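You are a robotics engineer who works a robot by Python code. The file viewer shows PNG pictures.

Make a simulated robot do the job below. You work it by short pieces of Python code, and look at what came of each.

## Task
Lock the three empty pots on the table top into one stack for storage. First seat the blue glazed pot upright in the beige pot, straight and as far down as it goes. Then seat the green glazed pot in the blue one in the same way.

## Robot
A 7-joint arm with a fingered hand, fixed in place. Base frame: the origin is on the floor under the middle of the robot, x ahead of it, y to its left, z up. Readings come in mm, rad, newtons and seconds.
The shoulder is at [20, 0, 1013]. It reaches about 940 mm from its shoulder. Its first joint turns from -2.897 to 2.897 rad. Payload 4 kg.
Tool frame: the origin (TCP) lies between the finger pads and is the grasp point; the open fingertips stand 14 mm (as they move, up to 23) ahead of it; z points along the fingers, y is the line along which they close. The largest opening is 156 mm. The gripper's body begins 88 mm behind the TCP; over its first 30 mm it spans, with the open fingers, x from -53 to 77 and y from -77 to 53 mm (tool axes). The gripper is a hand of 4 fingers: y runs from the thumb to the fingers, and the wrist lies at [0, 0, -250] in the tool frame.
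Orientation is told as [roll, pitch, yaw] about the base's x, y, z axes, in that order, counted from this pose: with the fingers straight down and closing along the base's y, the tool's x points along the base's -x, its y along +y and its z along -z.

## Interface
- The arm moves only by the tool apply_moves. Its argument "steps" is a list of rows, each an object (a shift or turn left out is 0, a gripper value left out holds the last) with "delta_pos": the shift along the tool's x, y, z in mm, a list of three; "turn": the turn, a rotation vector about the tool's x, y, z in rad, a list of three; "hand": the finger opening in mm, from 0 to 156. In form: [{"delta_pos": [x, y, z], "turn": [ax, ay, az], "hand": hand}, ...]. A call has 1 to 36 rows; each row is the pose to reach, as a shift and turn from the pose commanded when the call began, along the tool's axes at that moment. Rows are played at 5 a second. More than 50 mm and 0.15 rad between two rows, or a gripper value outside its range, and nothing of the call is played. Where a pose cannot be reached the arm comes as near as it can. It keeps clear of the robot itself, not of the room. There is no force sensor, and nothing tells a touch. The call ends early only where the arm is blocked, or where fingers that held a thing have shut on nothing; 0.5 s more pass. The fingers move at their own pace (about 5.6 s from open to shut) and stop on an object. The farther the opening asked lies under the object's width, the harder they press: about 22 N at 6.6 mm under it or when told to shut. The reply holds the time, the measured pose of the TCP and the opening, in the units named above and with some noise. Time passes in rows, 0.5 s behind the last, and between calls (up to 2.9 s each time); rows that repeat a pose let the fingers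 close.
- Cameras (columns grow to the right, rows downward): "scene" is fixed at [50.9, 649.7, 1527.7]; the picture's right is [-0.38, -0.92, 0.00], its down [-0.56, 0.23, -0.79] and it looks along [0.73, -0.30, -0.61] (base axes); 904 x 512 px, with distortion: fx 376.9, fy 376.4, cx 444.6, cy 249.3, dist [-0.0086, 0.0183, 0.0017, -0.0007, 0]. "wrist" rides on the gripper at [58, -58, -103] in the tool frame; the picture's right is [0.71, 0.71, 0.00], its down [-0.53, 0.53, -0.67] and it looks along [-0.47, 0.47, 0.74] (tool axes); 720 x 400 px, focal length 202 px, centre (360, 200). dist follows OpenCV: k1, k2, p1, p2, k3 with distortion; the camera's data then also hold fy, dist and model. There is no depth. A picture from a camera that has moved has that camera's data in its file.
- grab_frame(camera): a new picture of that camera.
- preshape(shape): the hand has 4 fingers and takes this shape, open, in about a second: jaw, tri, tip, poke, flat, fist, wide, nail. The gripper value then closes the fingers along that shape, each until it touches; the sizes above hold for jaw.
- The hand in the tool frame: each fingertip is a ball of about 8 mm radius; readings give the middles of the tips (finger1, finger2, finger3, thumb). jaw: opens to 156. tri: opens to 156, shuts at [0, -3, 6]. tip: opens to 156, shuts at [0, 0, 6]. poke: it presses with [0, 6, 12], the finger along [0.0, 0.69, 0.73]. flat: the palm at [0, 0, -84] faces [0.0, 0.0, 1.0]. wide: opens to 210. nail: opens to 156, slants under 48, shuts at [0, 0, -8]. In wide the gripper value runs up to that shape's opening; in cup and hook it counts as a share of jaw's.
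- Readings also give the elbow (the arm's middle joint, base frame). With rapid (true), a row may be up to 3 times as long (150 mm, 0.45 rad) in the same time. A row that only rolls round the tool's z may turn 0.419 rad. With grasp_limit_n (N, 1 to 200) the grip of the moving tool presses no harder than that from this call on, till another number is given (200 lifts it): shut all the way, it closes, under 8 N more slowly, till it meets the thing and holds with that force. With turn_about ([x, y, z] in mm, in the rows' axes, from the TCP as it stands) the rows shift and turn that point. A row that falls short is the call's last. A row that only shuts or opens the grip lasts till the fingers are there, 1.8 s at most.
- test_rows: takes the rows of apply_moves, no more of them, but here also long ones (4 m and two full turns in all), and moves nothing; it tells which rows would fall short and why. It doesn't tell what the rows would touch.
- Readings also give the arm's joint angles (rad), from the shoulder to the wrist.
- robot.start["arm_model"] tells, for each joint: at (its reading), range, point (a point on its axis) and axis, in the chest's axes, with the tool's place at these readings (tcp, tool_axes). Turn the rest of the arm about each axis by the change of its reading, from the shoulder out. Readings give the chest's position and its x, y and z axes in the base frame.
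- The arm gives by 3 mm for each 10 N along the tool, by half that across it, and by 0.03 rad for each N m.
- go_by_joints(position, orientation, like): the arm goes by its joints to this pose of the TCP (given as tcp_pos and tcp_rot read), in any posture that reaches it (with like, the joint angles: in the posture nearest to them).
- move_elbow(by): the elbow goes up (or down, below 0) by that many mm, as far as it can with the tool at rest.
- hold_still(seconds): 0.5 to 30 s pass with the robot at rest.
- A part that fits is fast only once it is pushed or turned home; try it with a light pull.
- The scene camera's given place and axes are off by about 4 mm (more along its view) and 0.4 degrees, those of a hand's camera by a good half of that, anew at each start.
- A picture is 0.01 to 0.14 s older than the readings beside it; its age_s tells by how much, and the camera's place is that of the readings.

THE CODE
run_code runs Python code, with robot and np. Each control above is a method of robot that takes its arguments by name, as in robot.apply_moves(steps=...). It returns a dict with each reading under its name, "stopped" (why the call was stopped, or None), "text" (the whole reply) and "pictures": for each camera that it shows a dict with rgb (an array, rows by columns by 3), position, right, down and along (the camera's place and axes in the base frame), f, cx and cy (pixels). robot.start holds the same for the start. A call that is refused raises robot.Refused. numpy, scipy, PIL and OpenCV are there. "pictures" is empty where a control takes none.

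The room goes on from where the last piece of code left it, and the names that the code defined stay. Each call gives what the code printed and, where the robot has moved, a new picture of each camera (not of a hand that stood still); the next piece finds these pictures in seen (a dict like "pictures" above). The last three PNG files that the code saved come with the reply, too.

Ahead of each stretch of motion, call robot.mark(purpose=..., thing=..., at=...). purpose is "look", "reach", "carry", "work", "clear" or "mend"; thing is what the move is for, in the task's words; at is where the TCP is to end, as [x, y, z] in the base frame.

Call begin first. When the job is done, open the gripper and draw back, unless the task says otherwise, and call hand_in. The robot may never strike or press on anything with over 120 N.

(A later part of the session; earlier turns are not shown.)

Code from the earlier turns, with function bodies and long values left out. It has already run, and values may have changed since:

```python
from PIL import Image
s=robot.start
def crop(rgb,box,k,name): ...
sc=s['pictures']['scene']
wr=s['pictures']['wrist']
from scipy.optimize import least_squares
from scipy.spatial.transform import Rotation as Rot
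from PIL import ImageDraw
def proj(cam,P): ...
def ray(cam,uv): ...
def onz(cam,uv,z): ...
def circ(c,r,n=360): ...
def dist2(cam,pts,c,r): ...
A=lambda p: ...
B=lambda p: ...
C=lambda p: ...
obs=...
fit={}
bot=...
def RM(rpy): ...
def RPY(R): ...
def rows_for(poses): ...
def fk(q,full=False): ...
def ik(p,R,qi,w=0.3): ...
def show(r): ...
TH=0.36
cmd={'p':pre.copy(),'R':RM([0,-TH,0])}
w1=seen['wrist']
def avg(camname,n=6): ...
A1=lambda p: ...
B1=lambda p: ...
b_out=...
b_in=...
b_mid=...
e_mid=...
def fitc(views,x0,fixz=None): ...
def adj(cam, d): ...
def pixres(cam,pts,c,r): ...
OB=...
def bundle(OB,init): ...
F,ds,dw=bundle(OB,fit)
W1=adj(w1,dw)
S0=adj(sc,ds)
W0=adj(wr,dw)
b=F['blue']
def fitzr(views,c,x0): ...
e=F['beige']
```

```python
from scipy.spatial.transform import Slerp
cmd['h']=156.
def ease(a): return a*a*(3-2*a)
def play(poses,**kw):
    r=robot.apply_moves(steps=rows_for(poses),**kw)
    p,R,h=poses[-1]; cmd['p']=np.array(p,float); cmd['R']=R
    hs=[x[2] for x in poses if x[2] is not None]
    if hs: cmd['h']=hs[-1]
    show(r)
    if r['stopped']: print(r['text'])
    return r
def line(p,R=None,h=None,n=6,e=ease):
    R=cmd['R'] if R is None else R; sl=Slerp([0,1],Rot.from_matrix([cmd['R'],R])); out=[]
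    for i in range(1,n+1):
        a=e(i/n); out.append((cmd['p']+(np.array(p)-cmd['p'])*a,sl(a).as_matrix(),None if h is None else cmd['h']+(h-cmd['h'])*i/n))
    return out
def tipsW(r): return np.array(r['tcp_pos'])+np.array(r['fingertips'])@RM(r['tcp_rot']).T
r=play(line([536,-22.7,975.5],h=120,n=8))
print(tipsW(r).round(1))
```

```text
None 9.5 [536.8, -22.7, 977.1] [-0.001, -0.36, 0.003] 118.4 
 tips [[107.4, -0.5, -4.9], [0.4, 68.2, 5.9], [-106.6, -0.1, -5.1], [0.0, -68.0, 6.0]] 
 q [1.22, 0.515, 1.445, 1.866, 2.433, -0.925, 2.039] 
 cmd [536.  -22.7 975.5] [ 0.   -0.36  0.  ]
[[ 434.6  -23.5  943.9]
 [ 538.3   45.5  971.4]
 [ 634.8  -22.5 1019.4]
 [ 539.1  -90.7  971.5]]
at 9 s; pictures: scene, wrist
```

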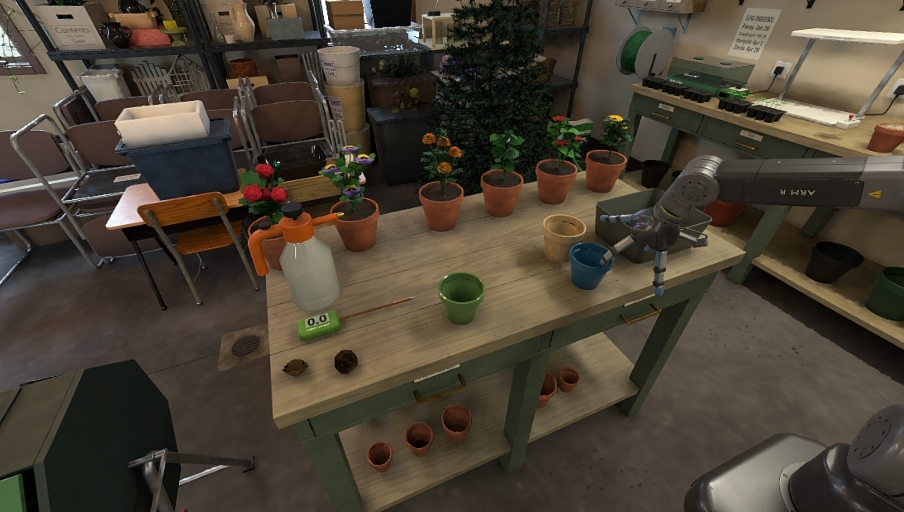

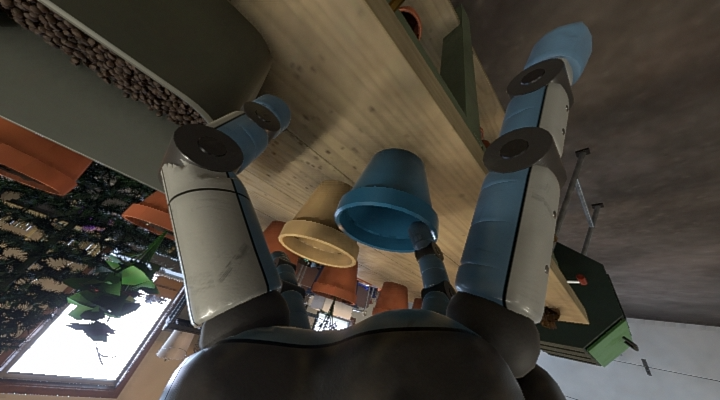

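```python
w2=seen['wrist']; s2=seen['scene']
g=robot.grab_frame(camera='wrist'); print(g['text']); w2b=g['pictures']['wrist']
print(np.abs(w2b['rgb'].astype(float)-w2['rgb'])[140:260,330:440].mean())
crop(w2b['rgb'],(270,135,460,280),6,'a.png')
crop(s2['rgb'],(520,190,680,310),7,'b.png')
```

```text
taken
1.2867171717171717
at 9 s; pictures: a.png, b.png
```

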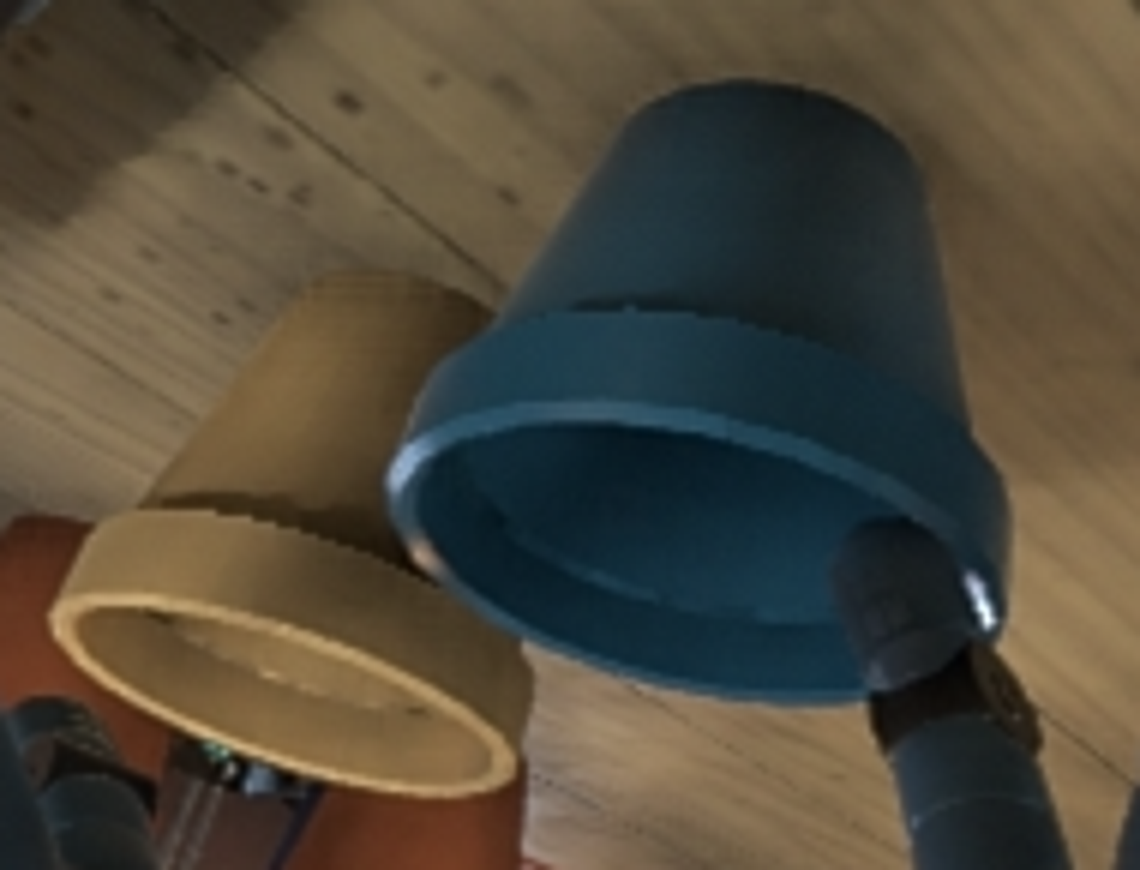

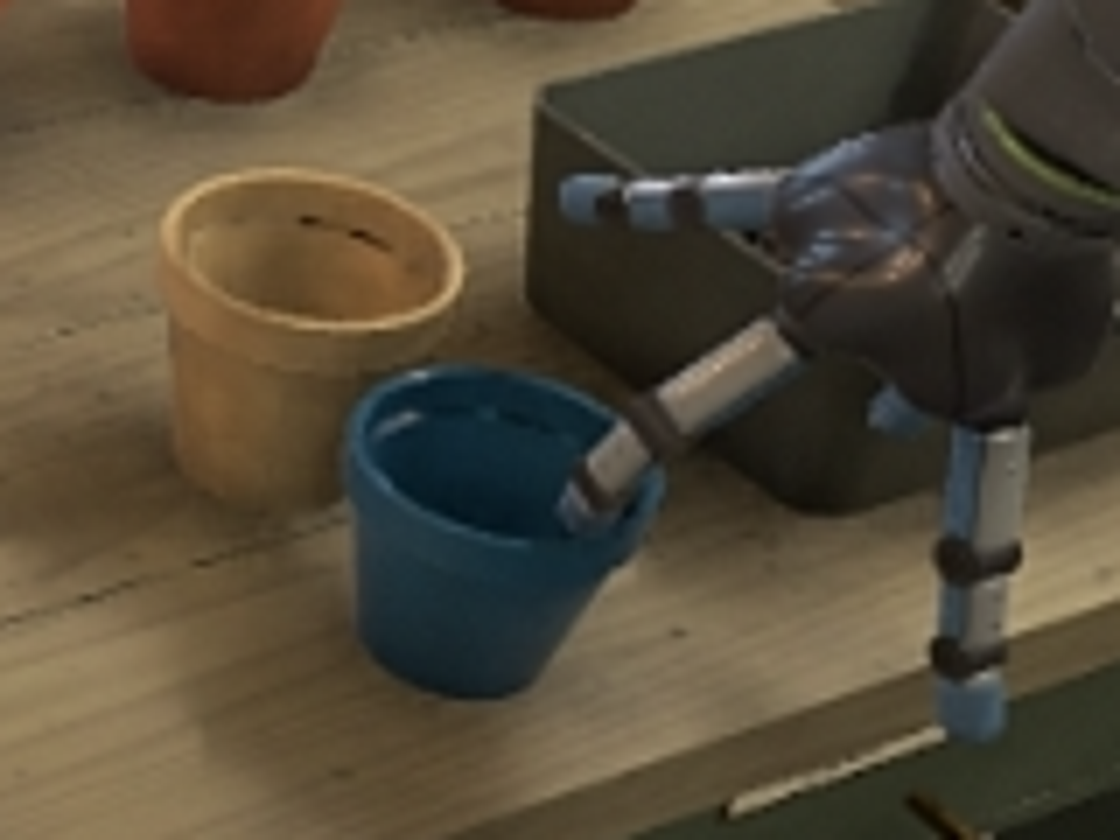

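```python
A2=lambda p:np.array(p)/6+[270,135]
b2w=A2([(402,490),(430,447),(500,419),(600,411),(720,428),(830,465),(920,518),(982,605),(820,695),(720,690),(600,660),(500,612),(425,555)])
b2s=A([(355,445),(385,392),(455,372),(540,386),(600,416),(658,495),(625,534),(550,545),(460,530),(385,490)])
e2w=A2([(62,625),(90,600),(160,601),(260,621),(360,657),(450,707),(503,760),(480,785),(420,790),(320,770),(200,725),(110,675)])
OB+= [('blue2','s',s2,b2s),('blue2','w',w2b,b2w),('beige','w',w2b,e2w)]
F['blue2']=np.array([570,40,968,48.3])
F,ds,dw=bundle(OB,F)
W2=adj(w2b,dw); b=F['blue2']; e=F['beige']
print('blue collar',fitzr([(W2,A2([(435,372),(490,330),(560,312),(660,311),(760,328),(860,366),(940,415),(1000,485),(1011,530)]))],b,[950,50]))
print('blue base',fitzr([(W2,A2([(635,115),(680,89),(750,78),(820,92),(880,125),(912,160)])),(adj(s2,ds),A([(358,635),(395,675),(470,698),(520,688)]))],b,[880,30]))
print('beige collar',fitzr([(W2,A2([(100,525),(150,508),(240,517),(330,540),(420,577),(530,670)]))],e,[960,50]))
print('beige base',fitzr([(W2,A2([(315,283),(360,268),(420,276),(480,303)])),(adj(sc,ds),bot['beige'][0])],e,[880,30]))
tw=tipsW(r)
print(((proj(W2,tw)-[270,135])*6).round(), ((proj(adj(s2,ds),tw)-[520,190])*7).round())
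```

```text
ds [-1.2931e+00 -1.4580e-01 -2.2285e+00  3.1000e-03 -3.2000e-03  1.8000e-03] dw [ 6.565e-01 -2.956e-01 -3.558e+00 -1.000e-03 -3.000e-04 -2.700e-03] rms px 0.34978628454490773
blue [543.  -22.5 964.7  49.2] [1.7 1.6 1.6 0.3]
beige [695.3  46.6 978.9  52.4] [1.9 1.7 1.4 0.3]
green [598.4 387.1 962.3  48.5] [2.3 2.  1.9 0.5]
blue2 [578.4  48.3 963.6  49. ] [1.7 1.7 1.4 0.4]
blue collar (array([948. ,  52.2]), np.float64(0.39))
blue base (array([877.5,  33.7]), np.float64(0.66))
beige collar (array([959. ,  54.8]), np.float64(0.14))
beige base (array([875.9,  33.9]), np.float64(0.41))
[[1624. -476.]
 [ 861.  575.]
 [  24.  746.]
 [ -20. -113.]] [[972. 710.]
 [596. 506.]
 [594. 198.]
 [904. 410.]]
at 9 s; pictures: none, as the robot has not moved
```

```python
def overlay(cam,box,k,name,circles=(),balls=(),gain=1.0,rot=0):
    a=(255*(np.clip(np.asarray(cam['rgb'])/255*gain,0,1))**0.8).astype(np.uint8)
    im=Image.fromarray(a).crop(box); im=im.resize((im.width*k,im.height*k),Image.BICUBIC); d=ImageDraw.Draw(im)
    for c in circles:
        P=c if isinstance(c,np.ndarray) and c.ndim==2 else circ(c[:3],c[3],90)
        for u,v in (proj(cam,P)-box[:2])*k: d.ellipse([u-1,v-1,u+1,v+1],fill='red')
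    for P in balls:
        n=P-cam['position']; n/=np.linalg.norm(n); a=np.cross(n,[0,0,1.]); a/=np.linalg.norm(a); b=np.cross(n,a)
        t=np.linspace(0,6.283,40)[:,None]
        for u,v in (proj(cam,P+8*(a*np.cos(t)+b*np.sin(t)))-box[:2])*k: d.ellipse([u-1,v-1,u+1,v+1],fill='yellow')
    if rot: im=im.rotate(rot,expand=True,resample=Image.BICUBIC)
    im.save(name)
overlay(wr,(170,50,570,350),4,'a.png',balls=tipsW(s),gain=1.3)
overlay(w2b,(160,10,620,330),3,'b.png',balls=tw,gain=1.3)
overlay(s2,(580,195,690,305),9,'c.png',balls=tw,gain=1.3)
```

```text
at 9 s; pictures: a.png, b.png, c.png
```

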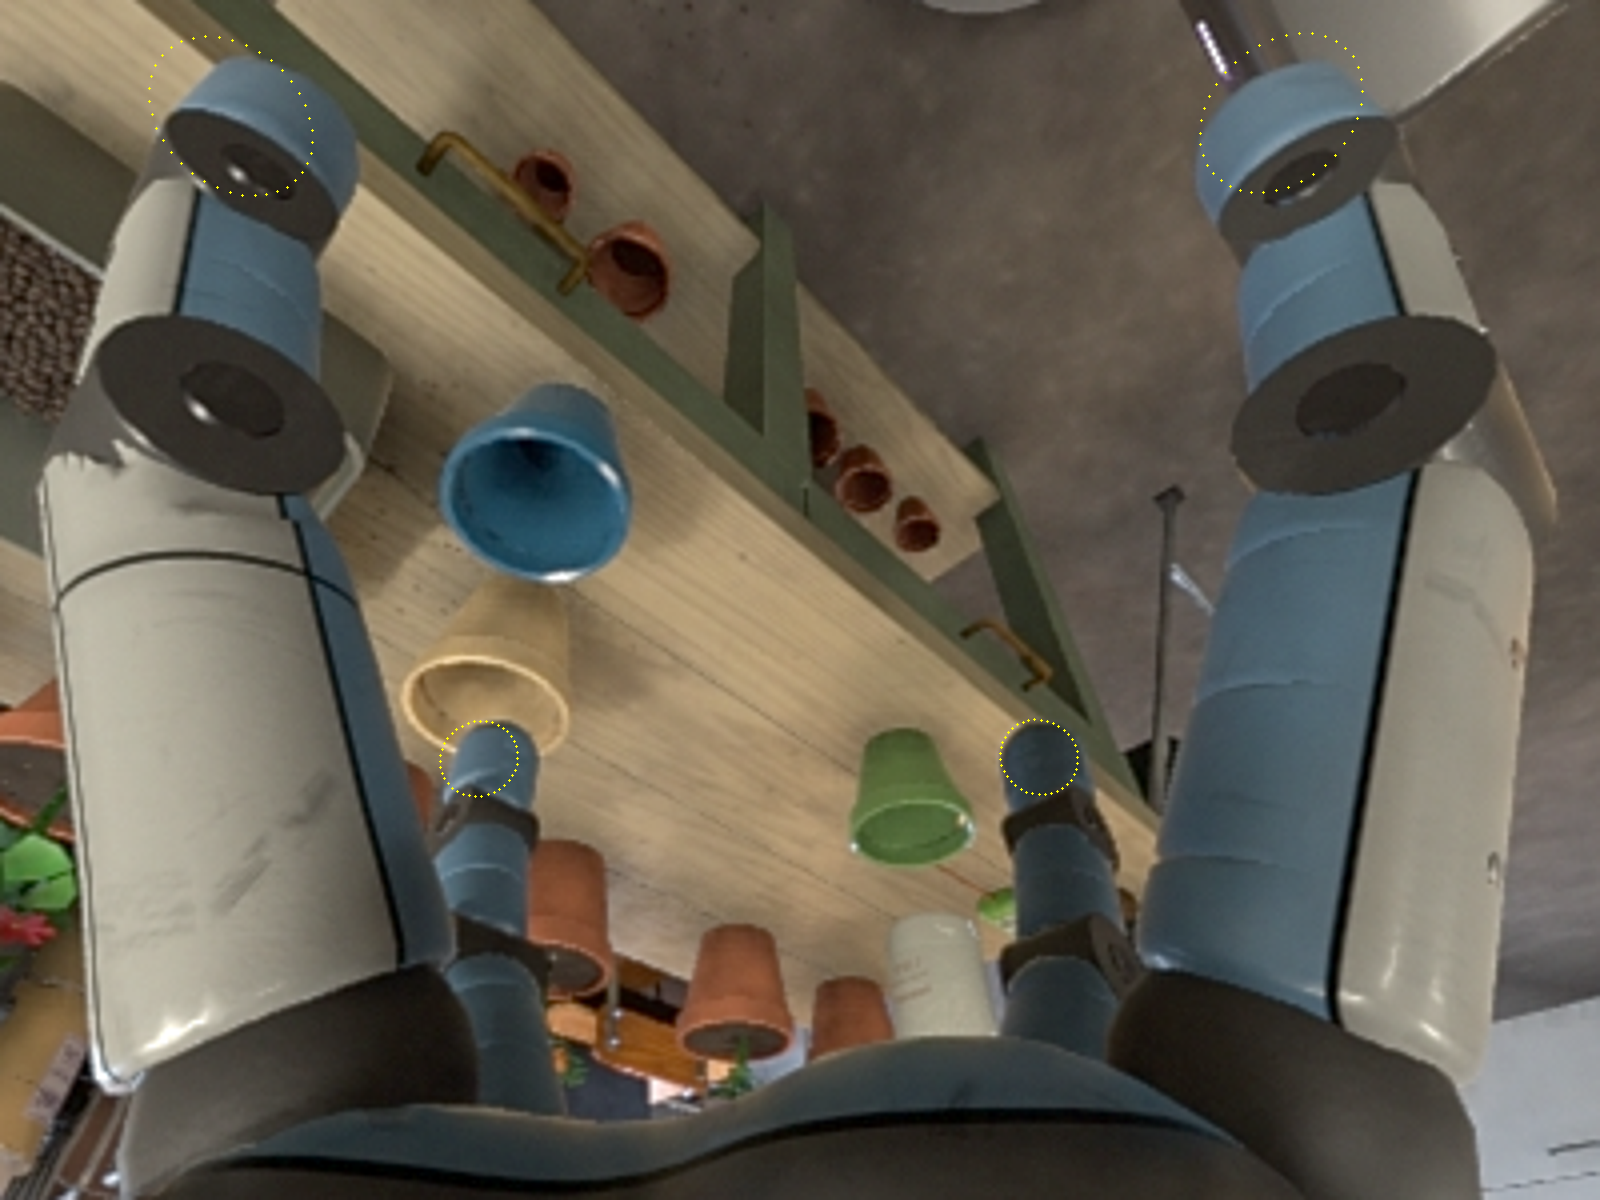

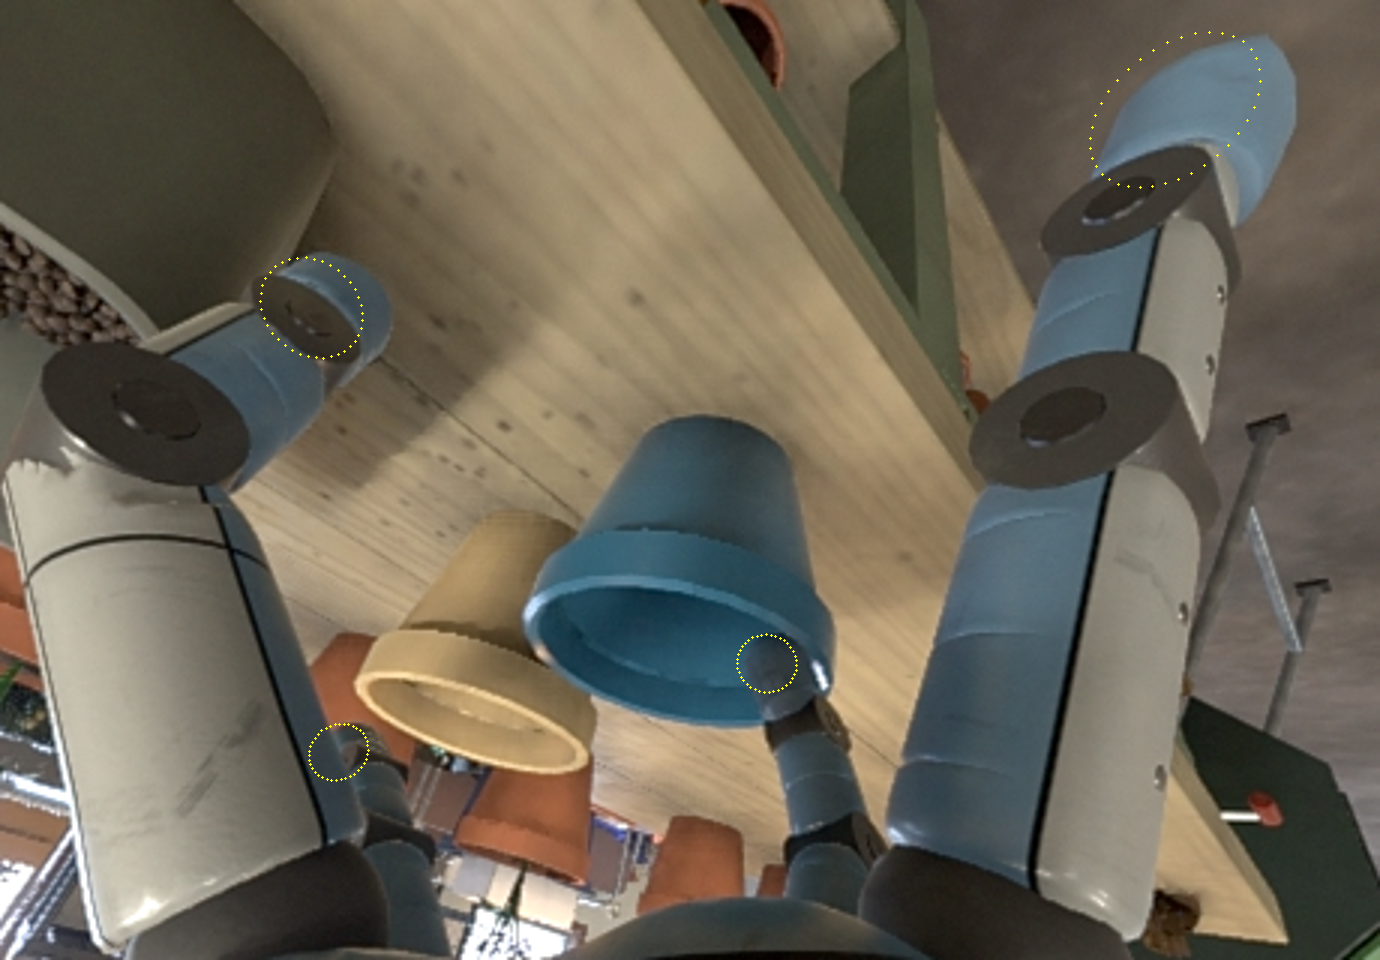

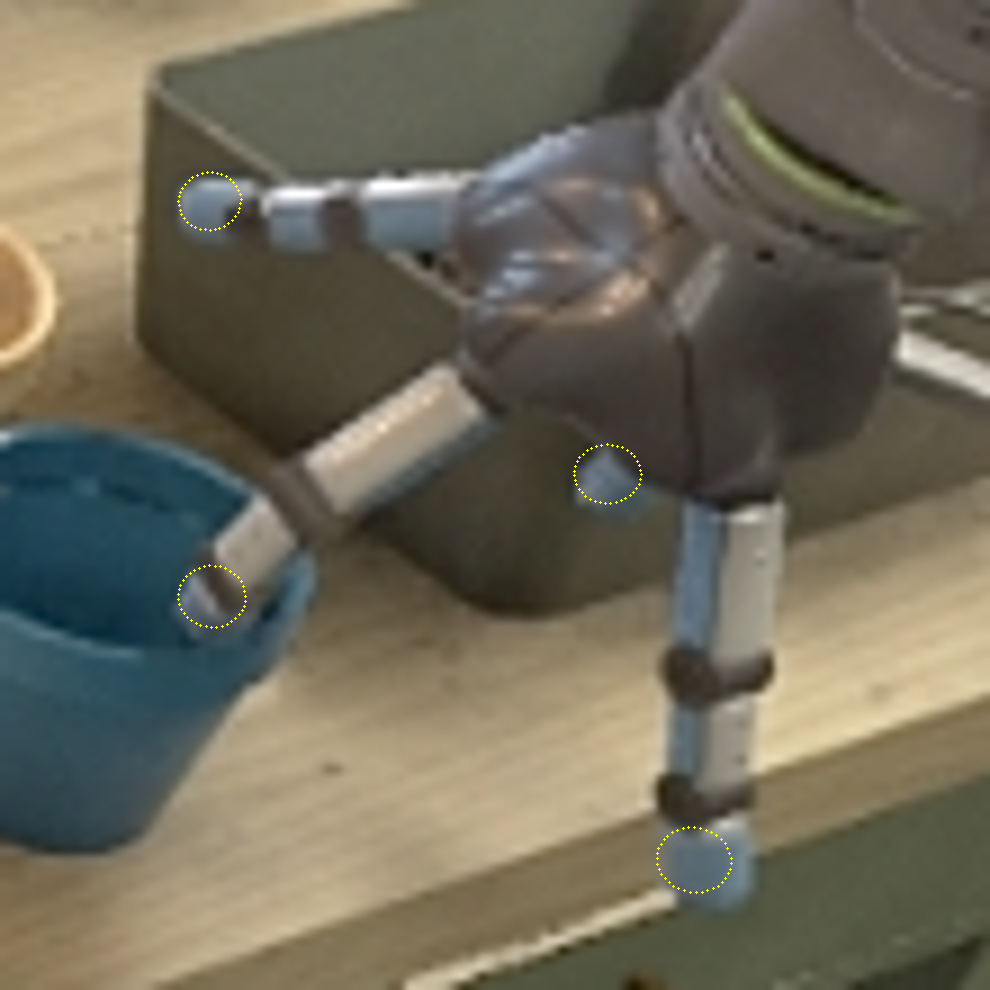

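```python
Z0=lambda p:np.array(p)/4+[170,50]; Z2=lambda p:np.array(p)/9+[580,195]
t0=tipsW(s)
PT=[('w',wr,t0[2],Z0((496,763)),1.0),('w',wr,t0[1],Z0((1044,765)),1.0),('w',w2b,tw[1],A2((893,580)),1.0),
    ('s',s2,tw[2],Z2((208,210)),.6),('s',s2,tw[1],Z2((216,610)),.7),('s',s2,tw[3],Z2((610,484)),.7),('s',s2,tw[0],Z2((708,866)),.7)]
SYM=[(Z0((1350,398)),Z0((232,398)),[85,-10.5,-40]),(Z0((1298,176)),Z0((258,169)),[85,-9.5,-10])]
Rs=RM(s['tcp_rot']); Ps=np.array(s['tcp_pos'])
def bundle(OB,init,same=()):
    names=list(init); n=len(names)
    def res(x):
        ds,dw=x[:6],x[6:12]; out=[ds/np.array([3,3,5,.006,.006,.006]),dw/np.array([2,2,3,.004,.004,.004])]
        G=lambda k:x[12+4*names.index(k):][:4]
        for k,t,cam,pts in OB:
            p=G(k); out.append(pixres(adj(cam,ds if t=='s' else dw),pts,p[:3],p[3])/0.8)
        for t,cam,P,uv,sg in PT: out.append((proj(adj(cam,ds if t=='s' else dw),P)[0]-uv)/sg)
        for i,(u1,u2,p0) in enumerate(SYM):
            P=x[12+4*n+3*i:][:3]; Q=np.array([-P[1],-P[0],P[2]]); c=adj(wr,dw)
            out+=[(proj(c,Ps+Rs@P)[0]-u1)/1,(proj(c,Ps+Rs@Q)[0]-u2)/1,[(P[1]-p0[1])/1.5]]
        for a,b in same: out.append((G(a)[2:]-G(b)[2:])/0.2)
        return np.concatenate(out)
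    x0=np.r_[np.zeros(12),np.concatenate([init[k] for k in names]),np.concatenate([y[2] for y in SYM])]
    r=least_squares(res,x0,x_scale=np.r_[[1,1,1,.002,.002,.002]*2,np.ones(len(x0)-12)])
    sd=np.sqrt(np.diag(np.linalg.inv(r.jac.T@r.jac)))
    print('ds',r.x[:6].round(4),'dw',r.x[6:12].round(4),'rms',np.sqrt(np.mean(r.fun[12:]**2)))
    o={}
    for i,k in enumerate(names): o[k]=r.x[12+4*i:][:4]; print(k,o[k].round(1),sd[12+4*i:][:4].round(1))
    return o,r.x[:6],r.x[6:12]
np.set_printoptions(suppress=True)
F,ds,dw=bundle(OB,F,[('blue','blue2')])
W2=adj(w2b,dw); b=F['blue2']; e=F['beige']
print('blue collar',fitzr([(W2,A2([(435,372),(490,330),(560,312),(660,311),(760,328),(860,366),(940,415),(1000,485),(1011,530)]))],b,[950,50]))
print('blue base',fitzr([(W2,A2([(635,115),(680,89),(750,78),(820,92),(880,125),(912,160)])),(adj(s2,ds),A([(358,635),(395,675),(470,698),(520,688)]))],b,[880,30]))
print('beige collar',fitzr([(W2,A2([(100,525),(150,508),(240,517),(330,540),(420,577),(530,670)]))],e,[960,50]))
print('beige base',fitzr([(W2,A2([(315,283),(360,268),(420,276),(480,303)])),(adj(sc,ds),bot['beige'][0])],e,[880,30]))
```

```text
ds [-0.5233 -0.2853 -0.1235  0.0051 -0.001   0.0048] dw [-2.2217 -2.1255 -4.2292 -0.0016 -0.001  -0.0014] rms 0.5148235330293253
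blue [544.4 -25.7 963.8  49.3] [0.7 0.6 0.7 0.3]
beige [696.   42.9 978.9  52.3] [1.2 0.8 0.7 0.4]
green [600.3 383.7 961.9  48.5] [2.  1.6 1.8 0.6]
blue2 [579.1  44.7 963.7  49.2] [0.8 0.8 0.7 0.3]
blue collar (array([947.9,  52.1]), np.float64(0.39))
blue base (array([877.5,  33.6]), np.float64(0.56))
beige collar (array([958.9,  54.7]), np.float64(0.15))
beige base (array([876. ,  33.9]), np.float64(0.38))
at 9 s; pictures: none, as the robot has not moved
```

```python
from scipy.interpolate import PchipInterpolator
def spline(keys):
    # keys: (row, pos, rpy, hand); starts from the commanded pose, at rest at both ends
    t=[0]+[k[0] for k in keys]
    Y=[np.r_[cmd['p'],RPY(cmd['R']),cmd['h']]]
    for k in keys: Y.append(np.r_[k[1],k[2],Y[-1][6] if k[3] is None else k[3]])
    f=PchipInterpolator([-1]+t+[t[-1]+1],np.array([Y[0]]+Y+[Y[-1]]))
    useh=any(k[3] is not None for k in keys)
    return [(f(i)[:3],RM(f(i)[3:6]),float(f(i)[6]) if useh else None) for i in range(1,t[-1]+1)]
O=[0,-TH,0]
robot.mark(purpose='mend',thing='blue glazed pot',at=[576.3,44.7,963])
P=spline([(2,[537,-20,995],O,None),(5,[560,18,1003],O,None),(8,[576.3,44.7,990],O,None),(12,[576.3,44.7,963],O,None)])
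r=play(P); print(tipsW(r).round(1))
```

```text
None 12.3 [575.9, 44.4, 963.7] [-0.001, -0.36, 0.003] 118.1 
 tips [[107.4, -0.5, -4.9], [0.4, 68.2, 5.9], [-106.6, -0.1, -5.1], [0.0, -68.0, 6.0]] 
 q [0.855, 0.578, 1.246, 1.733, 2.349, -0.955, 2.196] 
 cmd [576.3  44.7 963. ] [ 0.   -0.36  0.  ]
[[ 473.7   43.6  930.5]
 [ 577.4  112.6  958. ]
 [ 673.9   44.6 1006. ]
 [ 578.2  -23.6  958.1]]
at 12 s; pictures: scene, wrist
```

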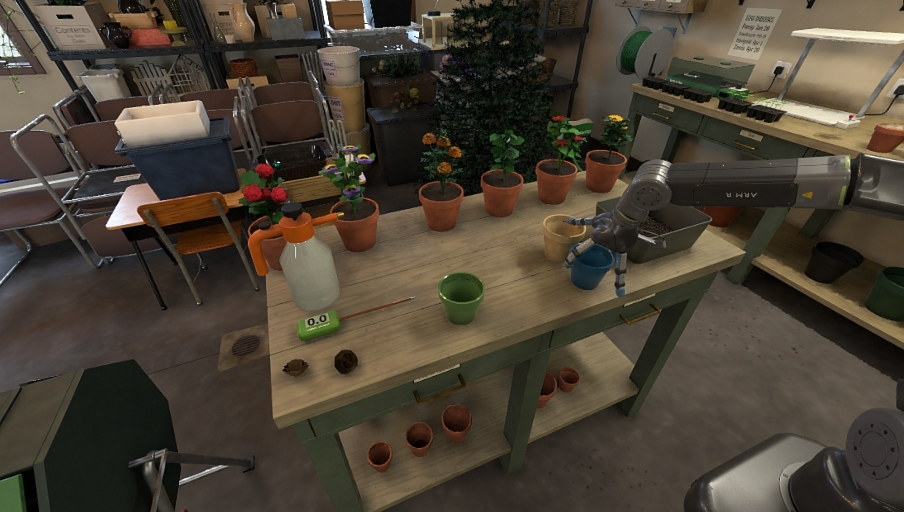

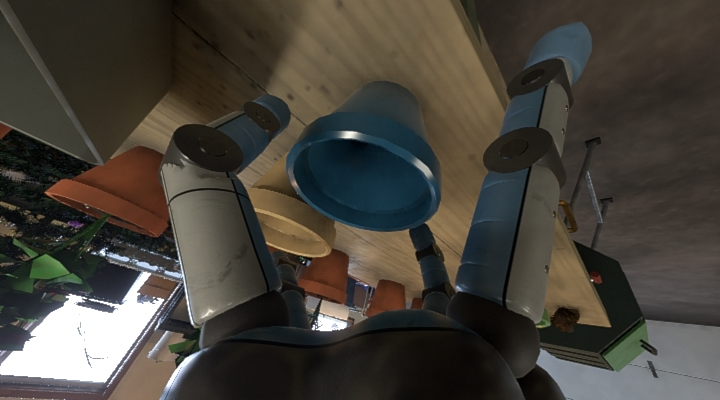

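```python
w3=seen['wrist']; s3=seen['scene']; r3=r
overlay(adj(w3,dw),(235,70,465,270),6,'a.png',circles=[b,[*b[:2],947.9,52.1],[*b[:2],877.5,33.6],e],balls=tipsW(r),gain=1.3)
```

```text
at 12 s; pictures: a.png
```

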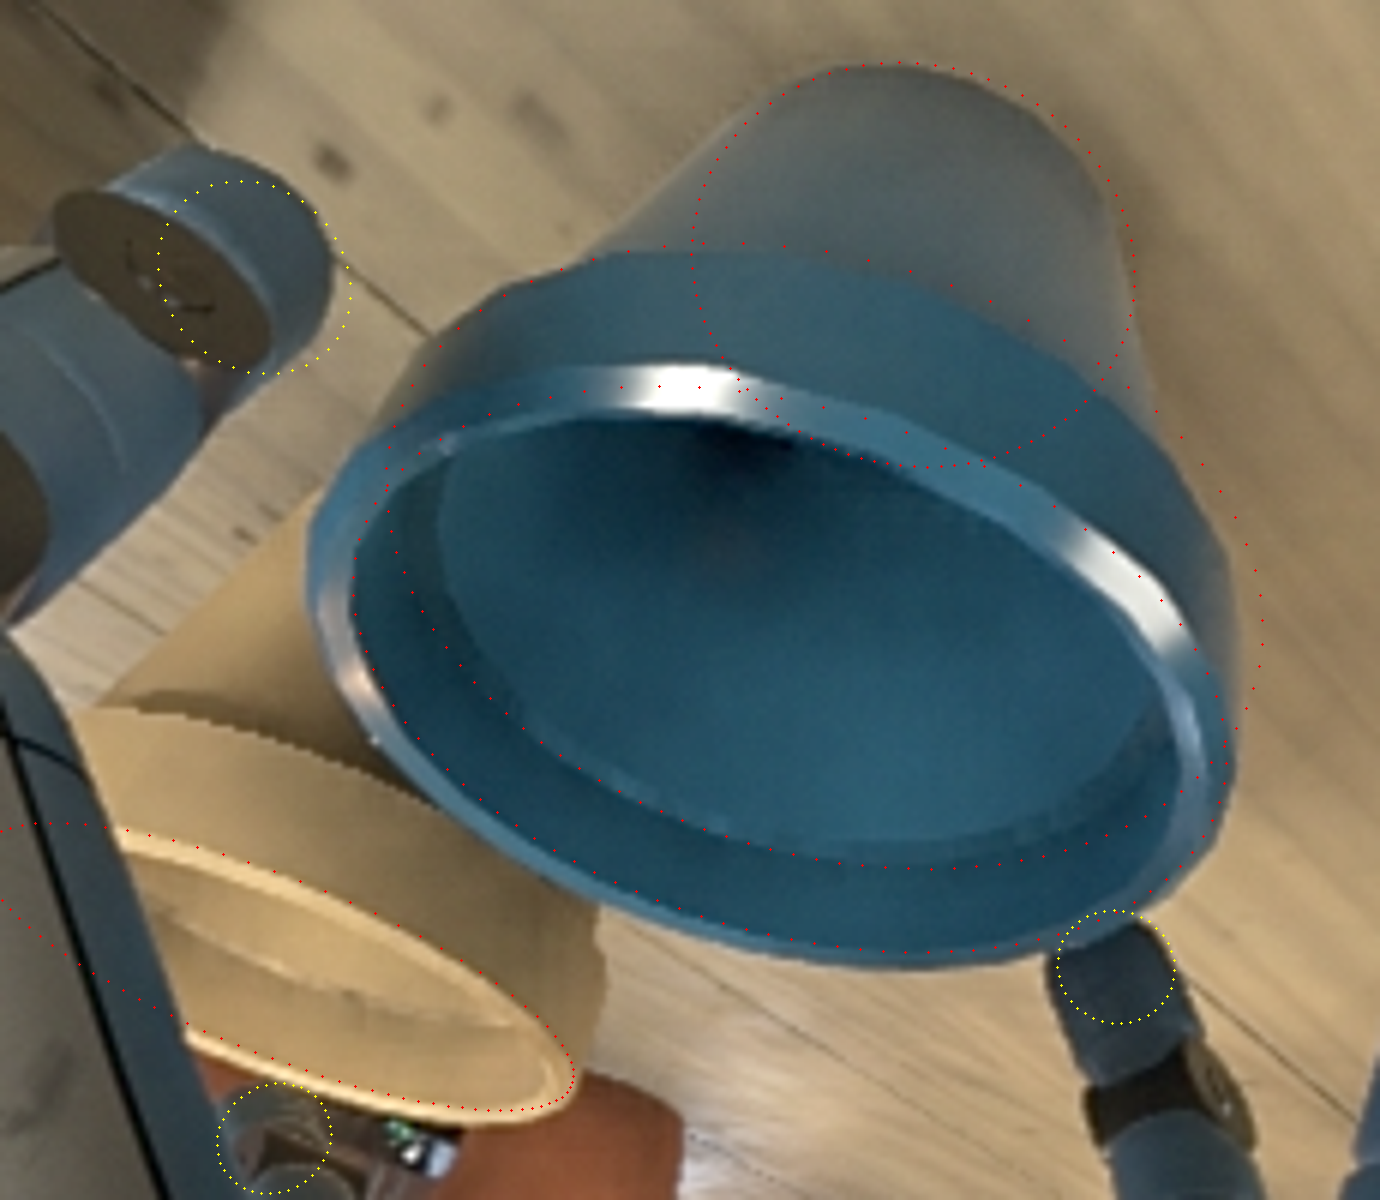

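```python
A3=lambda p:np.array(p)/6+[235,70]
b3=A3([(329,570),(365,475),(460,420),(570,393),(690,391),(870,433),(1010,497),(1140,595),(1200,720),(1195,835),(1120,910),(1000,950),(880,960),(720,940),(590,895),(470,820),(385,738),(345,660)])
e3=A3([(135,845),(270,882),(400,940),(500,1002),(563,1075),(540,1108),(470,1118),(350,1097),(210,1045)])
OB+=[('blue2','w',w3,b3),('beige','w',w3,e3)]
F,ds,dw=bundle(OB,F,[('blue','blue2')])
b=F['blue2']; e=F['beige']; W3=adj(w3,dw)
print(fitc([(W3,b3,1)],b,b[2]))
print('collar',fitzr([(W3,A3([(420,350),(500,291),(620,252),(780,252),(930,292),(1070,367),(1160,450),(1226,550)]))],b,[950,50]))
print(w3['position'],np.array(r3['tcp_pos'])+RM(r3['tcp_rot'])@[58,-58,-103])
```

```text
ds [-0.4715 -1.4048  0.5678  0.0068 -0.0006  0.0092] dw [-1.9824 -2.9694 -3.1218 -0.006  -0.0035  0.0024] rms 0.7777604304559064
blue [544.5 -25.4 964.7  49.2] [0.7 0.6 0.6 0.2]
beige [696.2  42.1 979.9  52.1] [1.2 0.8 0.6 0.4]
green [602.3 383.  963.6  48.6] [1.9 1.5 1.7 0.6]
blue2 [580.4  43.4 964.7  49.3] [0.7 0.6 0.6 0.3]
(array([581.9,  43.8, 964.7,  50.2]), np.float64(0.8))
collar (array([948.8,  51.6]), np.float64(0.39))
[ 485.7  -15.7 1039.8] [ 485.48742273  -13.7684701  1039.71970112]
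at 12 s; pictures: none, as the robot has not moved
```

```python
robot.mark(purpose='reach',thing='blue glazed pot',at=[579.3,44.5,963])
p=np.array([579.3,44.5,963.]); R=cmd['R']
r=play([(p,R,114),(p,R,108),(p,R,102),(p,R,93)]); print(tipsW(r).round(1)); print(r['text'])
```

```text
None 14.1 [580.2, 44.5, 962.8] [-0.001, -0.36, 0.003] 95.8 
 tips [[98.8, 0.1, -0.3], [-0.7, 52.9, 6.0], [-98.2, -0.2, 0.5], [0.1, -58.5, 6.2]] 
 q [0.841, 0.586, 1.236, 1.719, 2.342, -0.96, 2.196] 
 cmd [579.3  44.5 963. ] [ 0.   -0.36  0.  ]
[[487.6  44.3 928.3]
 [582.8  97.4 957.4]
 [672.3  44.6 996.9]
 [582.4 -14.  957. ]]
time_s: 14.1
tcp_pos: [580.2, 44.5, 962.8]
tcp_rot: [-0.001, -0.36, 0.003]
grip_width: 95.8
shape: tip
fingertips: [[98.8, 0.1, -0.3], [-0.7, 52.9, 6.0], [-98.2, -0.2, 0.5], [0.1, -58.5, 6.2]]
joint angles: [0.841, 0.586, 1.236, 1.719, 2.342, -0.96, 2.196]
elbow: [173.4, -117.2, 1279.6]
joints allow a turn about the tool's z of: [1.047, -5.411]
chest position: [-0.6, 0.3, 1013.4]
chest axes: [[1.0, 0.0, 0.0], [0.0, 1.0, 0.0], [0.0, 0.0, 1.0]]
at 14 s; pictures: scene, wrist
```

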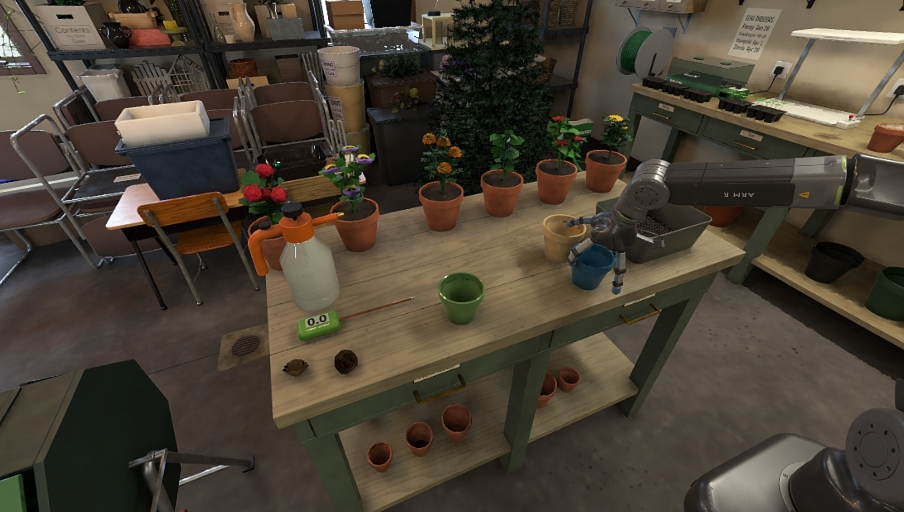

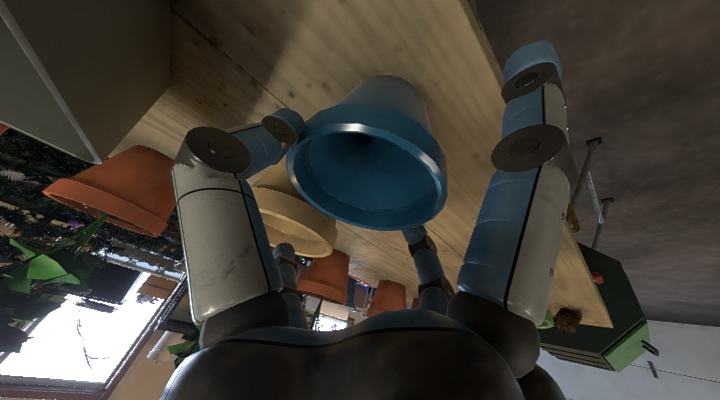

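```python
w4=seen['wrist']; s4=seen['scene']; r4=r
overlay(adj(w4,dw),(235,70,465,270),6,'a.png',circles=[b],balls=tipsW(r),gain=1.3)
overlay(adj(s4,ds),(530,200,650,305),9,'b.png',circles=[b],balls=tipsW(r),gain=1.3)
print(w4['position'],np.array(r4['tcp_pos'])+RM(r4['tcp_rot'])@[58,-58,-103])
for w,rr in((wr,s),(w3,r3),(w4,r4)):
    Rr=RM(rr['tcp_rot']); print(Rr.T@(w['position']-rr['tcp_pos']),Rr.T@w['right'],Rr.T@w['along'])
```

```text
[ 488.1  -13.5 1039. ] [ 489.78742273  -13.6684701  1038.81970112]
[  58.13815426  -57.96248845 -102.00075957] [ 0.70751023  0.7066932  -0.0005284 ] [-0.47203972  0.47306271  0.74400093]
[  57.77818641  -59.93216028 -103.00037543] [ 0.70777982  0.70649005 -0.00063447] [-0.47196377  0.47353449  0.74358394]
[  59.51525881  -57.82723148 -103.76316913] [ 0.7073573   0.70678888 -0.00090313] [-0.47309147  0.4744314   0.74229792]
at 14 s; pictures: a.png, b.png
```

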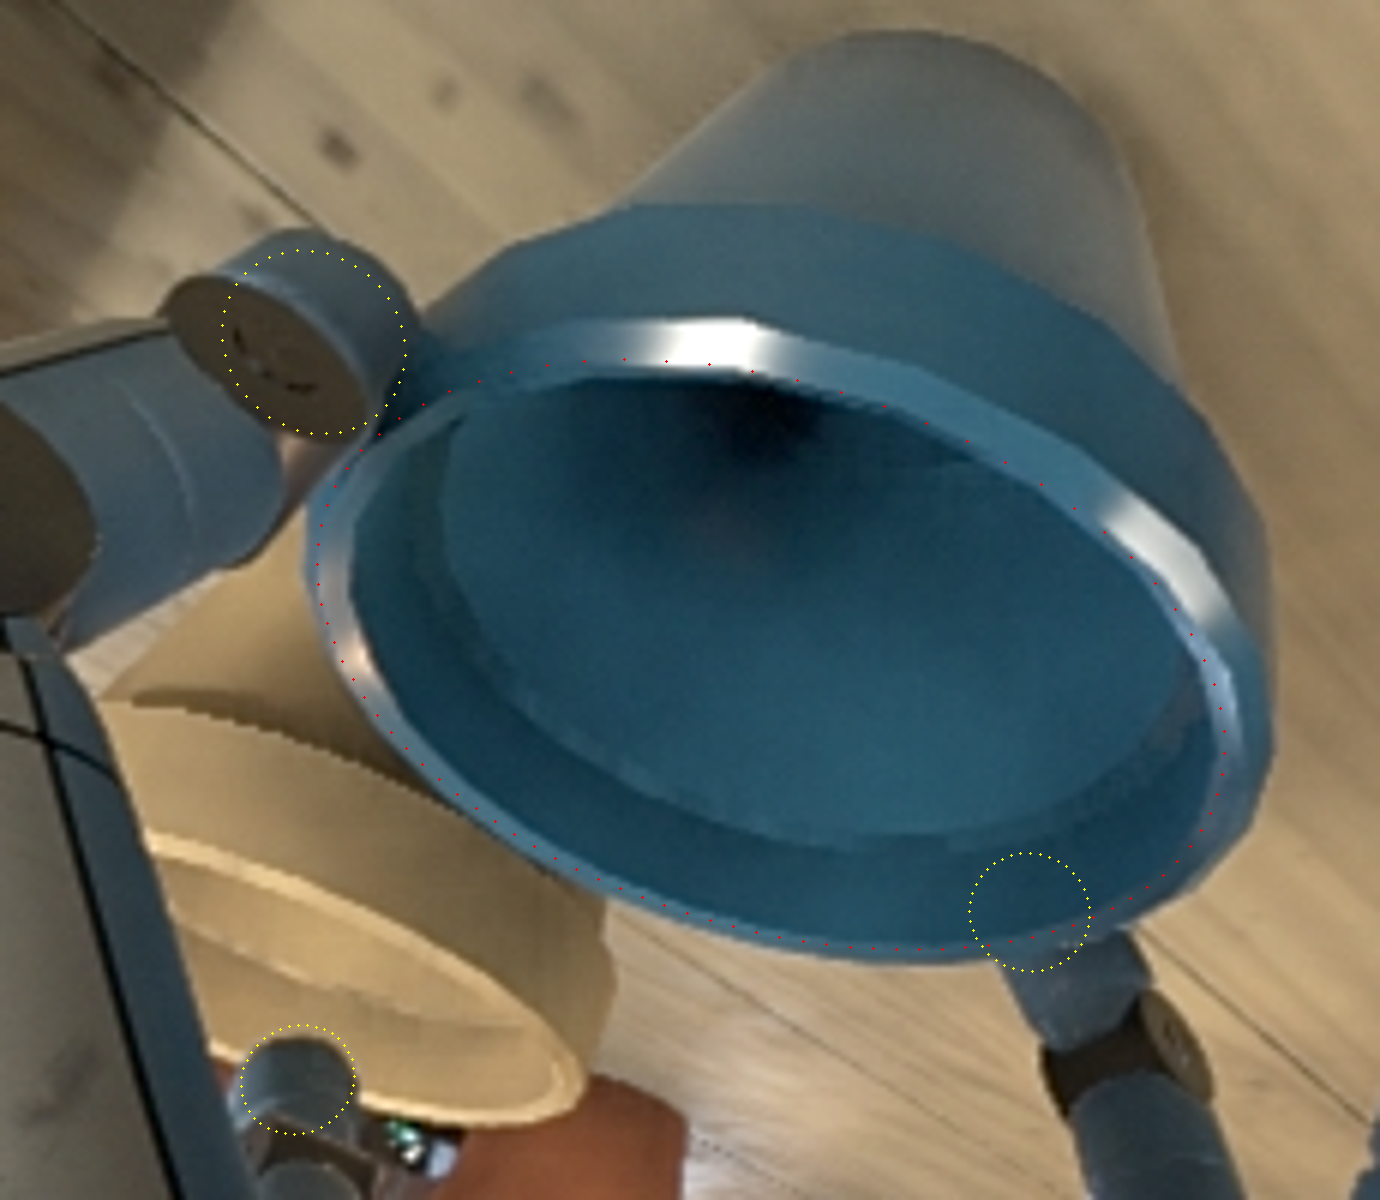

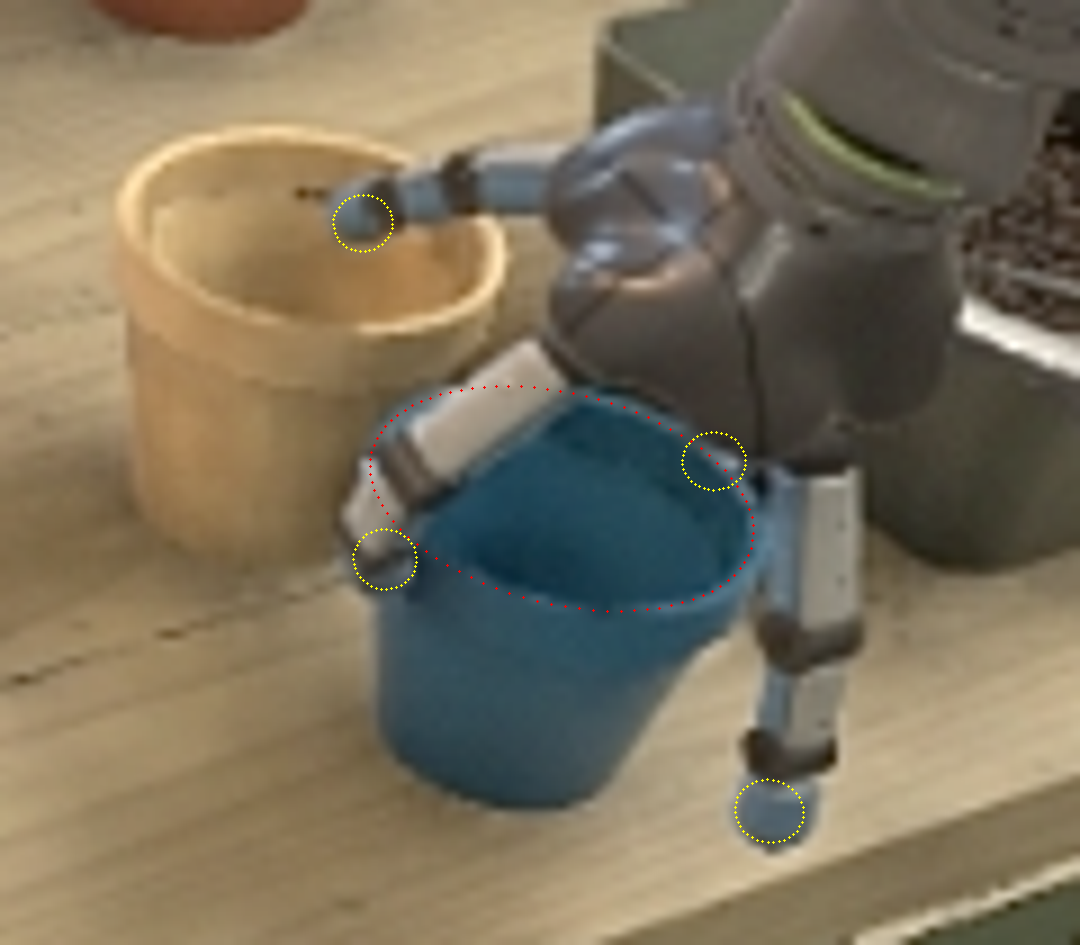

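```python
robot.mark(purpose='carry',thing='blue glazed pot',at=[694,44.5,994])
P=[(cmd['p'].copy(),cmd['R'],86)]+[(p,R,86) for p,R,_ in line([577.5,44.5,998],n=5)]
r=play(P); print(tipsW(r).round(1))
```

```text
None 16.0 [578.0, 44.2, 997.5] [-0.001, -0.36, 0.003] 102.9 
 tips [[90.0, 0.0, 5.2], [-1.1, 54.6, 6.1], [-90.1, -0.2, 4.9], [0.4, -57.0, 6.5]] 
 q [0.866, 0.555, 1.281, 1.665, 2.396, -1.03, 2.15] 
 cmd [577.5  44.5 998. ] [ 0.   -0.36  0.  ]
[[ 495.6   43.9  960.9]
 [ 581.    98.8  992.1]
 [ 664.1   44.3 1024.7]
 [ 580.1  -12.8  991.3]]
at 16 s; pictures: scene, wrist
```

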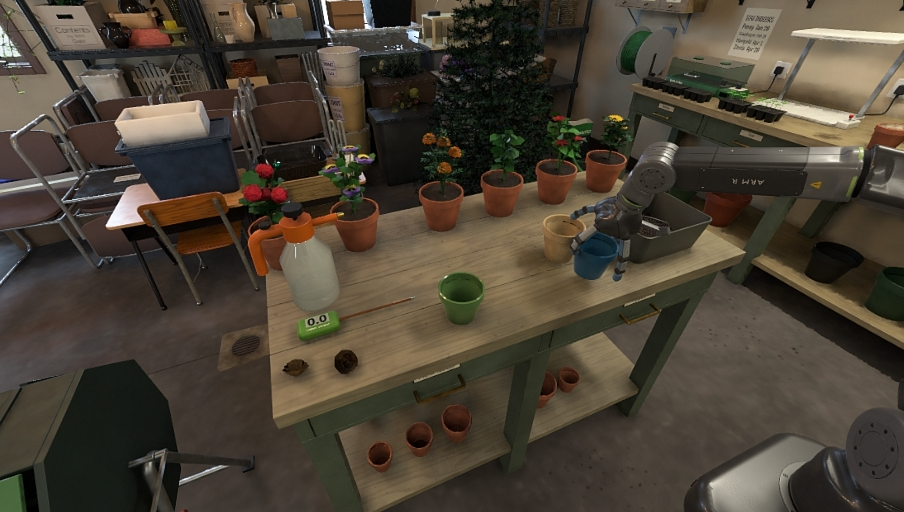

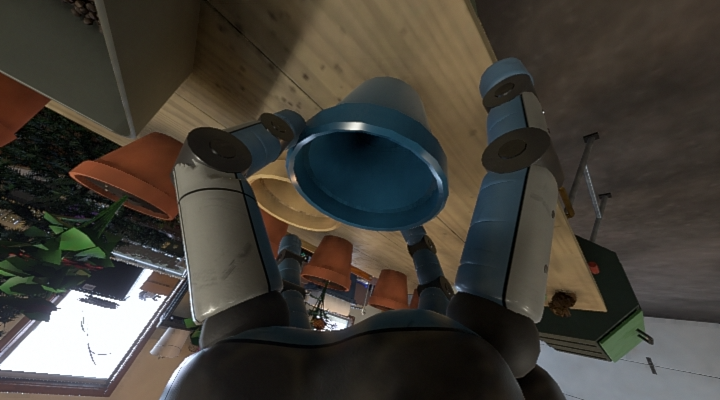

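```python
w5=seen['wrist']; s5=seen['scene']; r5=r
cr=np.array([.70711,.70711,0]); ca=np.array([-.4728,.4728,.7436]); ca/=np.linalg.norm(ca); cd=np.cross(ca,cr)
def nomcam(w,rr,mix=0.0):
    Rr=RM(rr['tcp_rot']); c=dict(w)
    c['position']=(np.array(rr['tcp_pos'])+Rr@[58,-58,-103])*(1-mix)+mix*w['position']; c['right']=Rr@cr; c['down']=Rr@cd; c['along']=Rr@ca; return c
bb=b+np.r_[np.array(r5['tcp_pos'])-r4['tcp_pos'],0]+[-1,-1.5,0,0]
overlay(adj(nomcam(w5,r5),dw),(235,70,465,270),6,'a.png',circles=[bb,bb+[0,0,-86.5,-15.8]],balls=tipsW(r),gain=1.3)
print(bb)
```

```text
[577.21584513  41.59715466 999.35097894  49.33919614]
at 16 s; pictures: a.png
```

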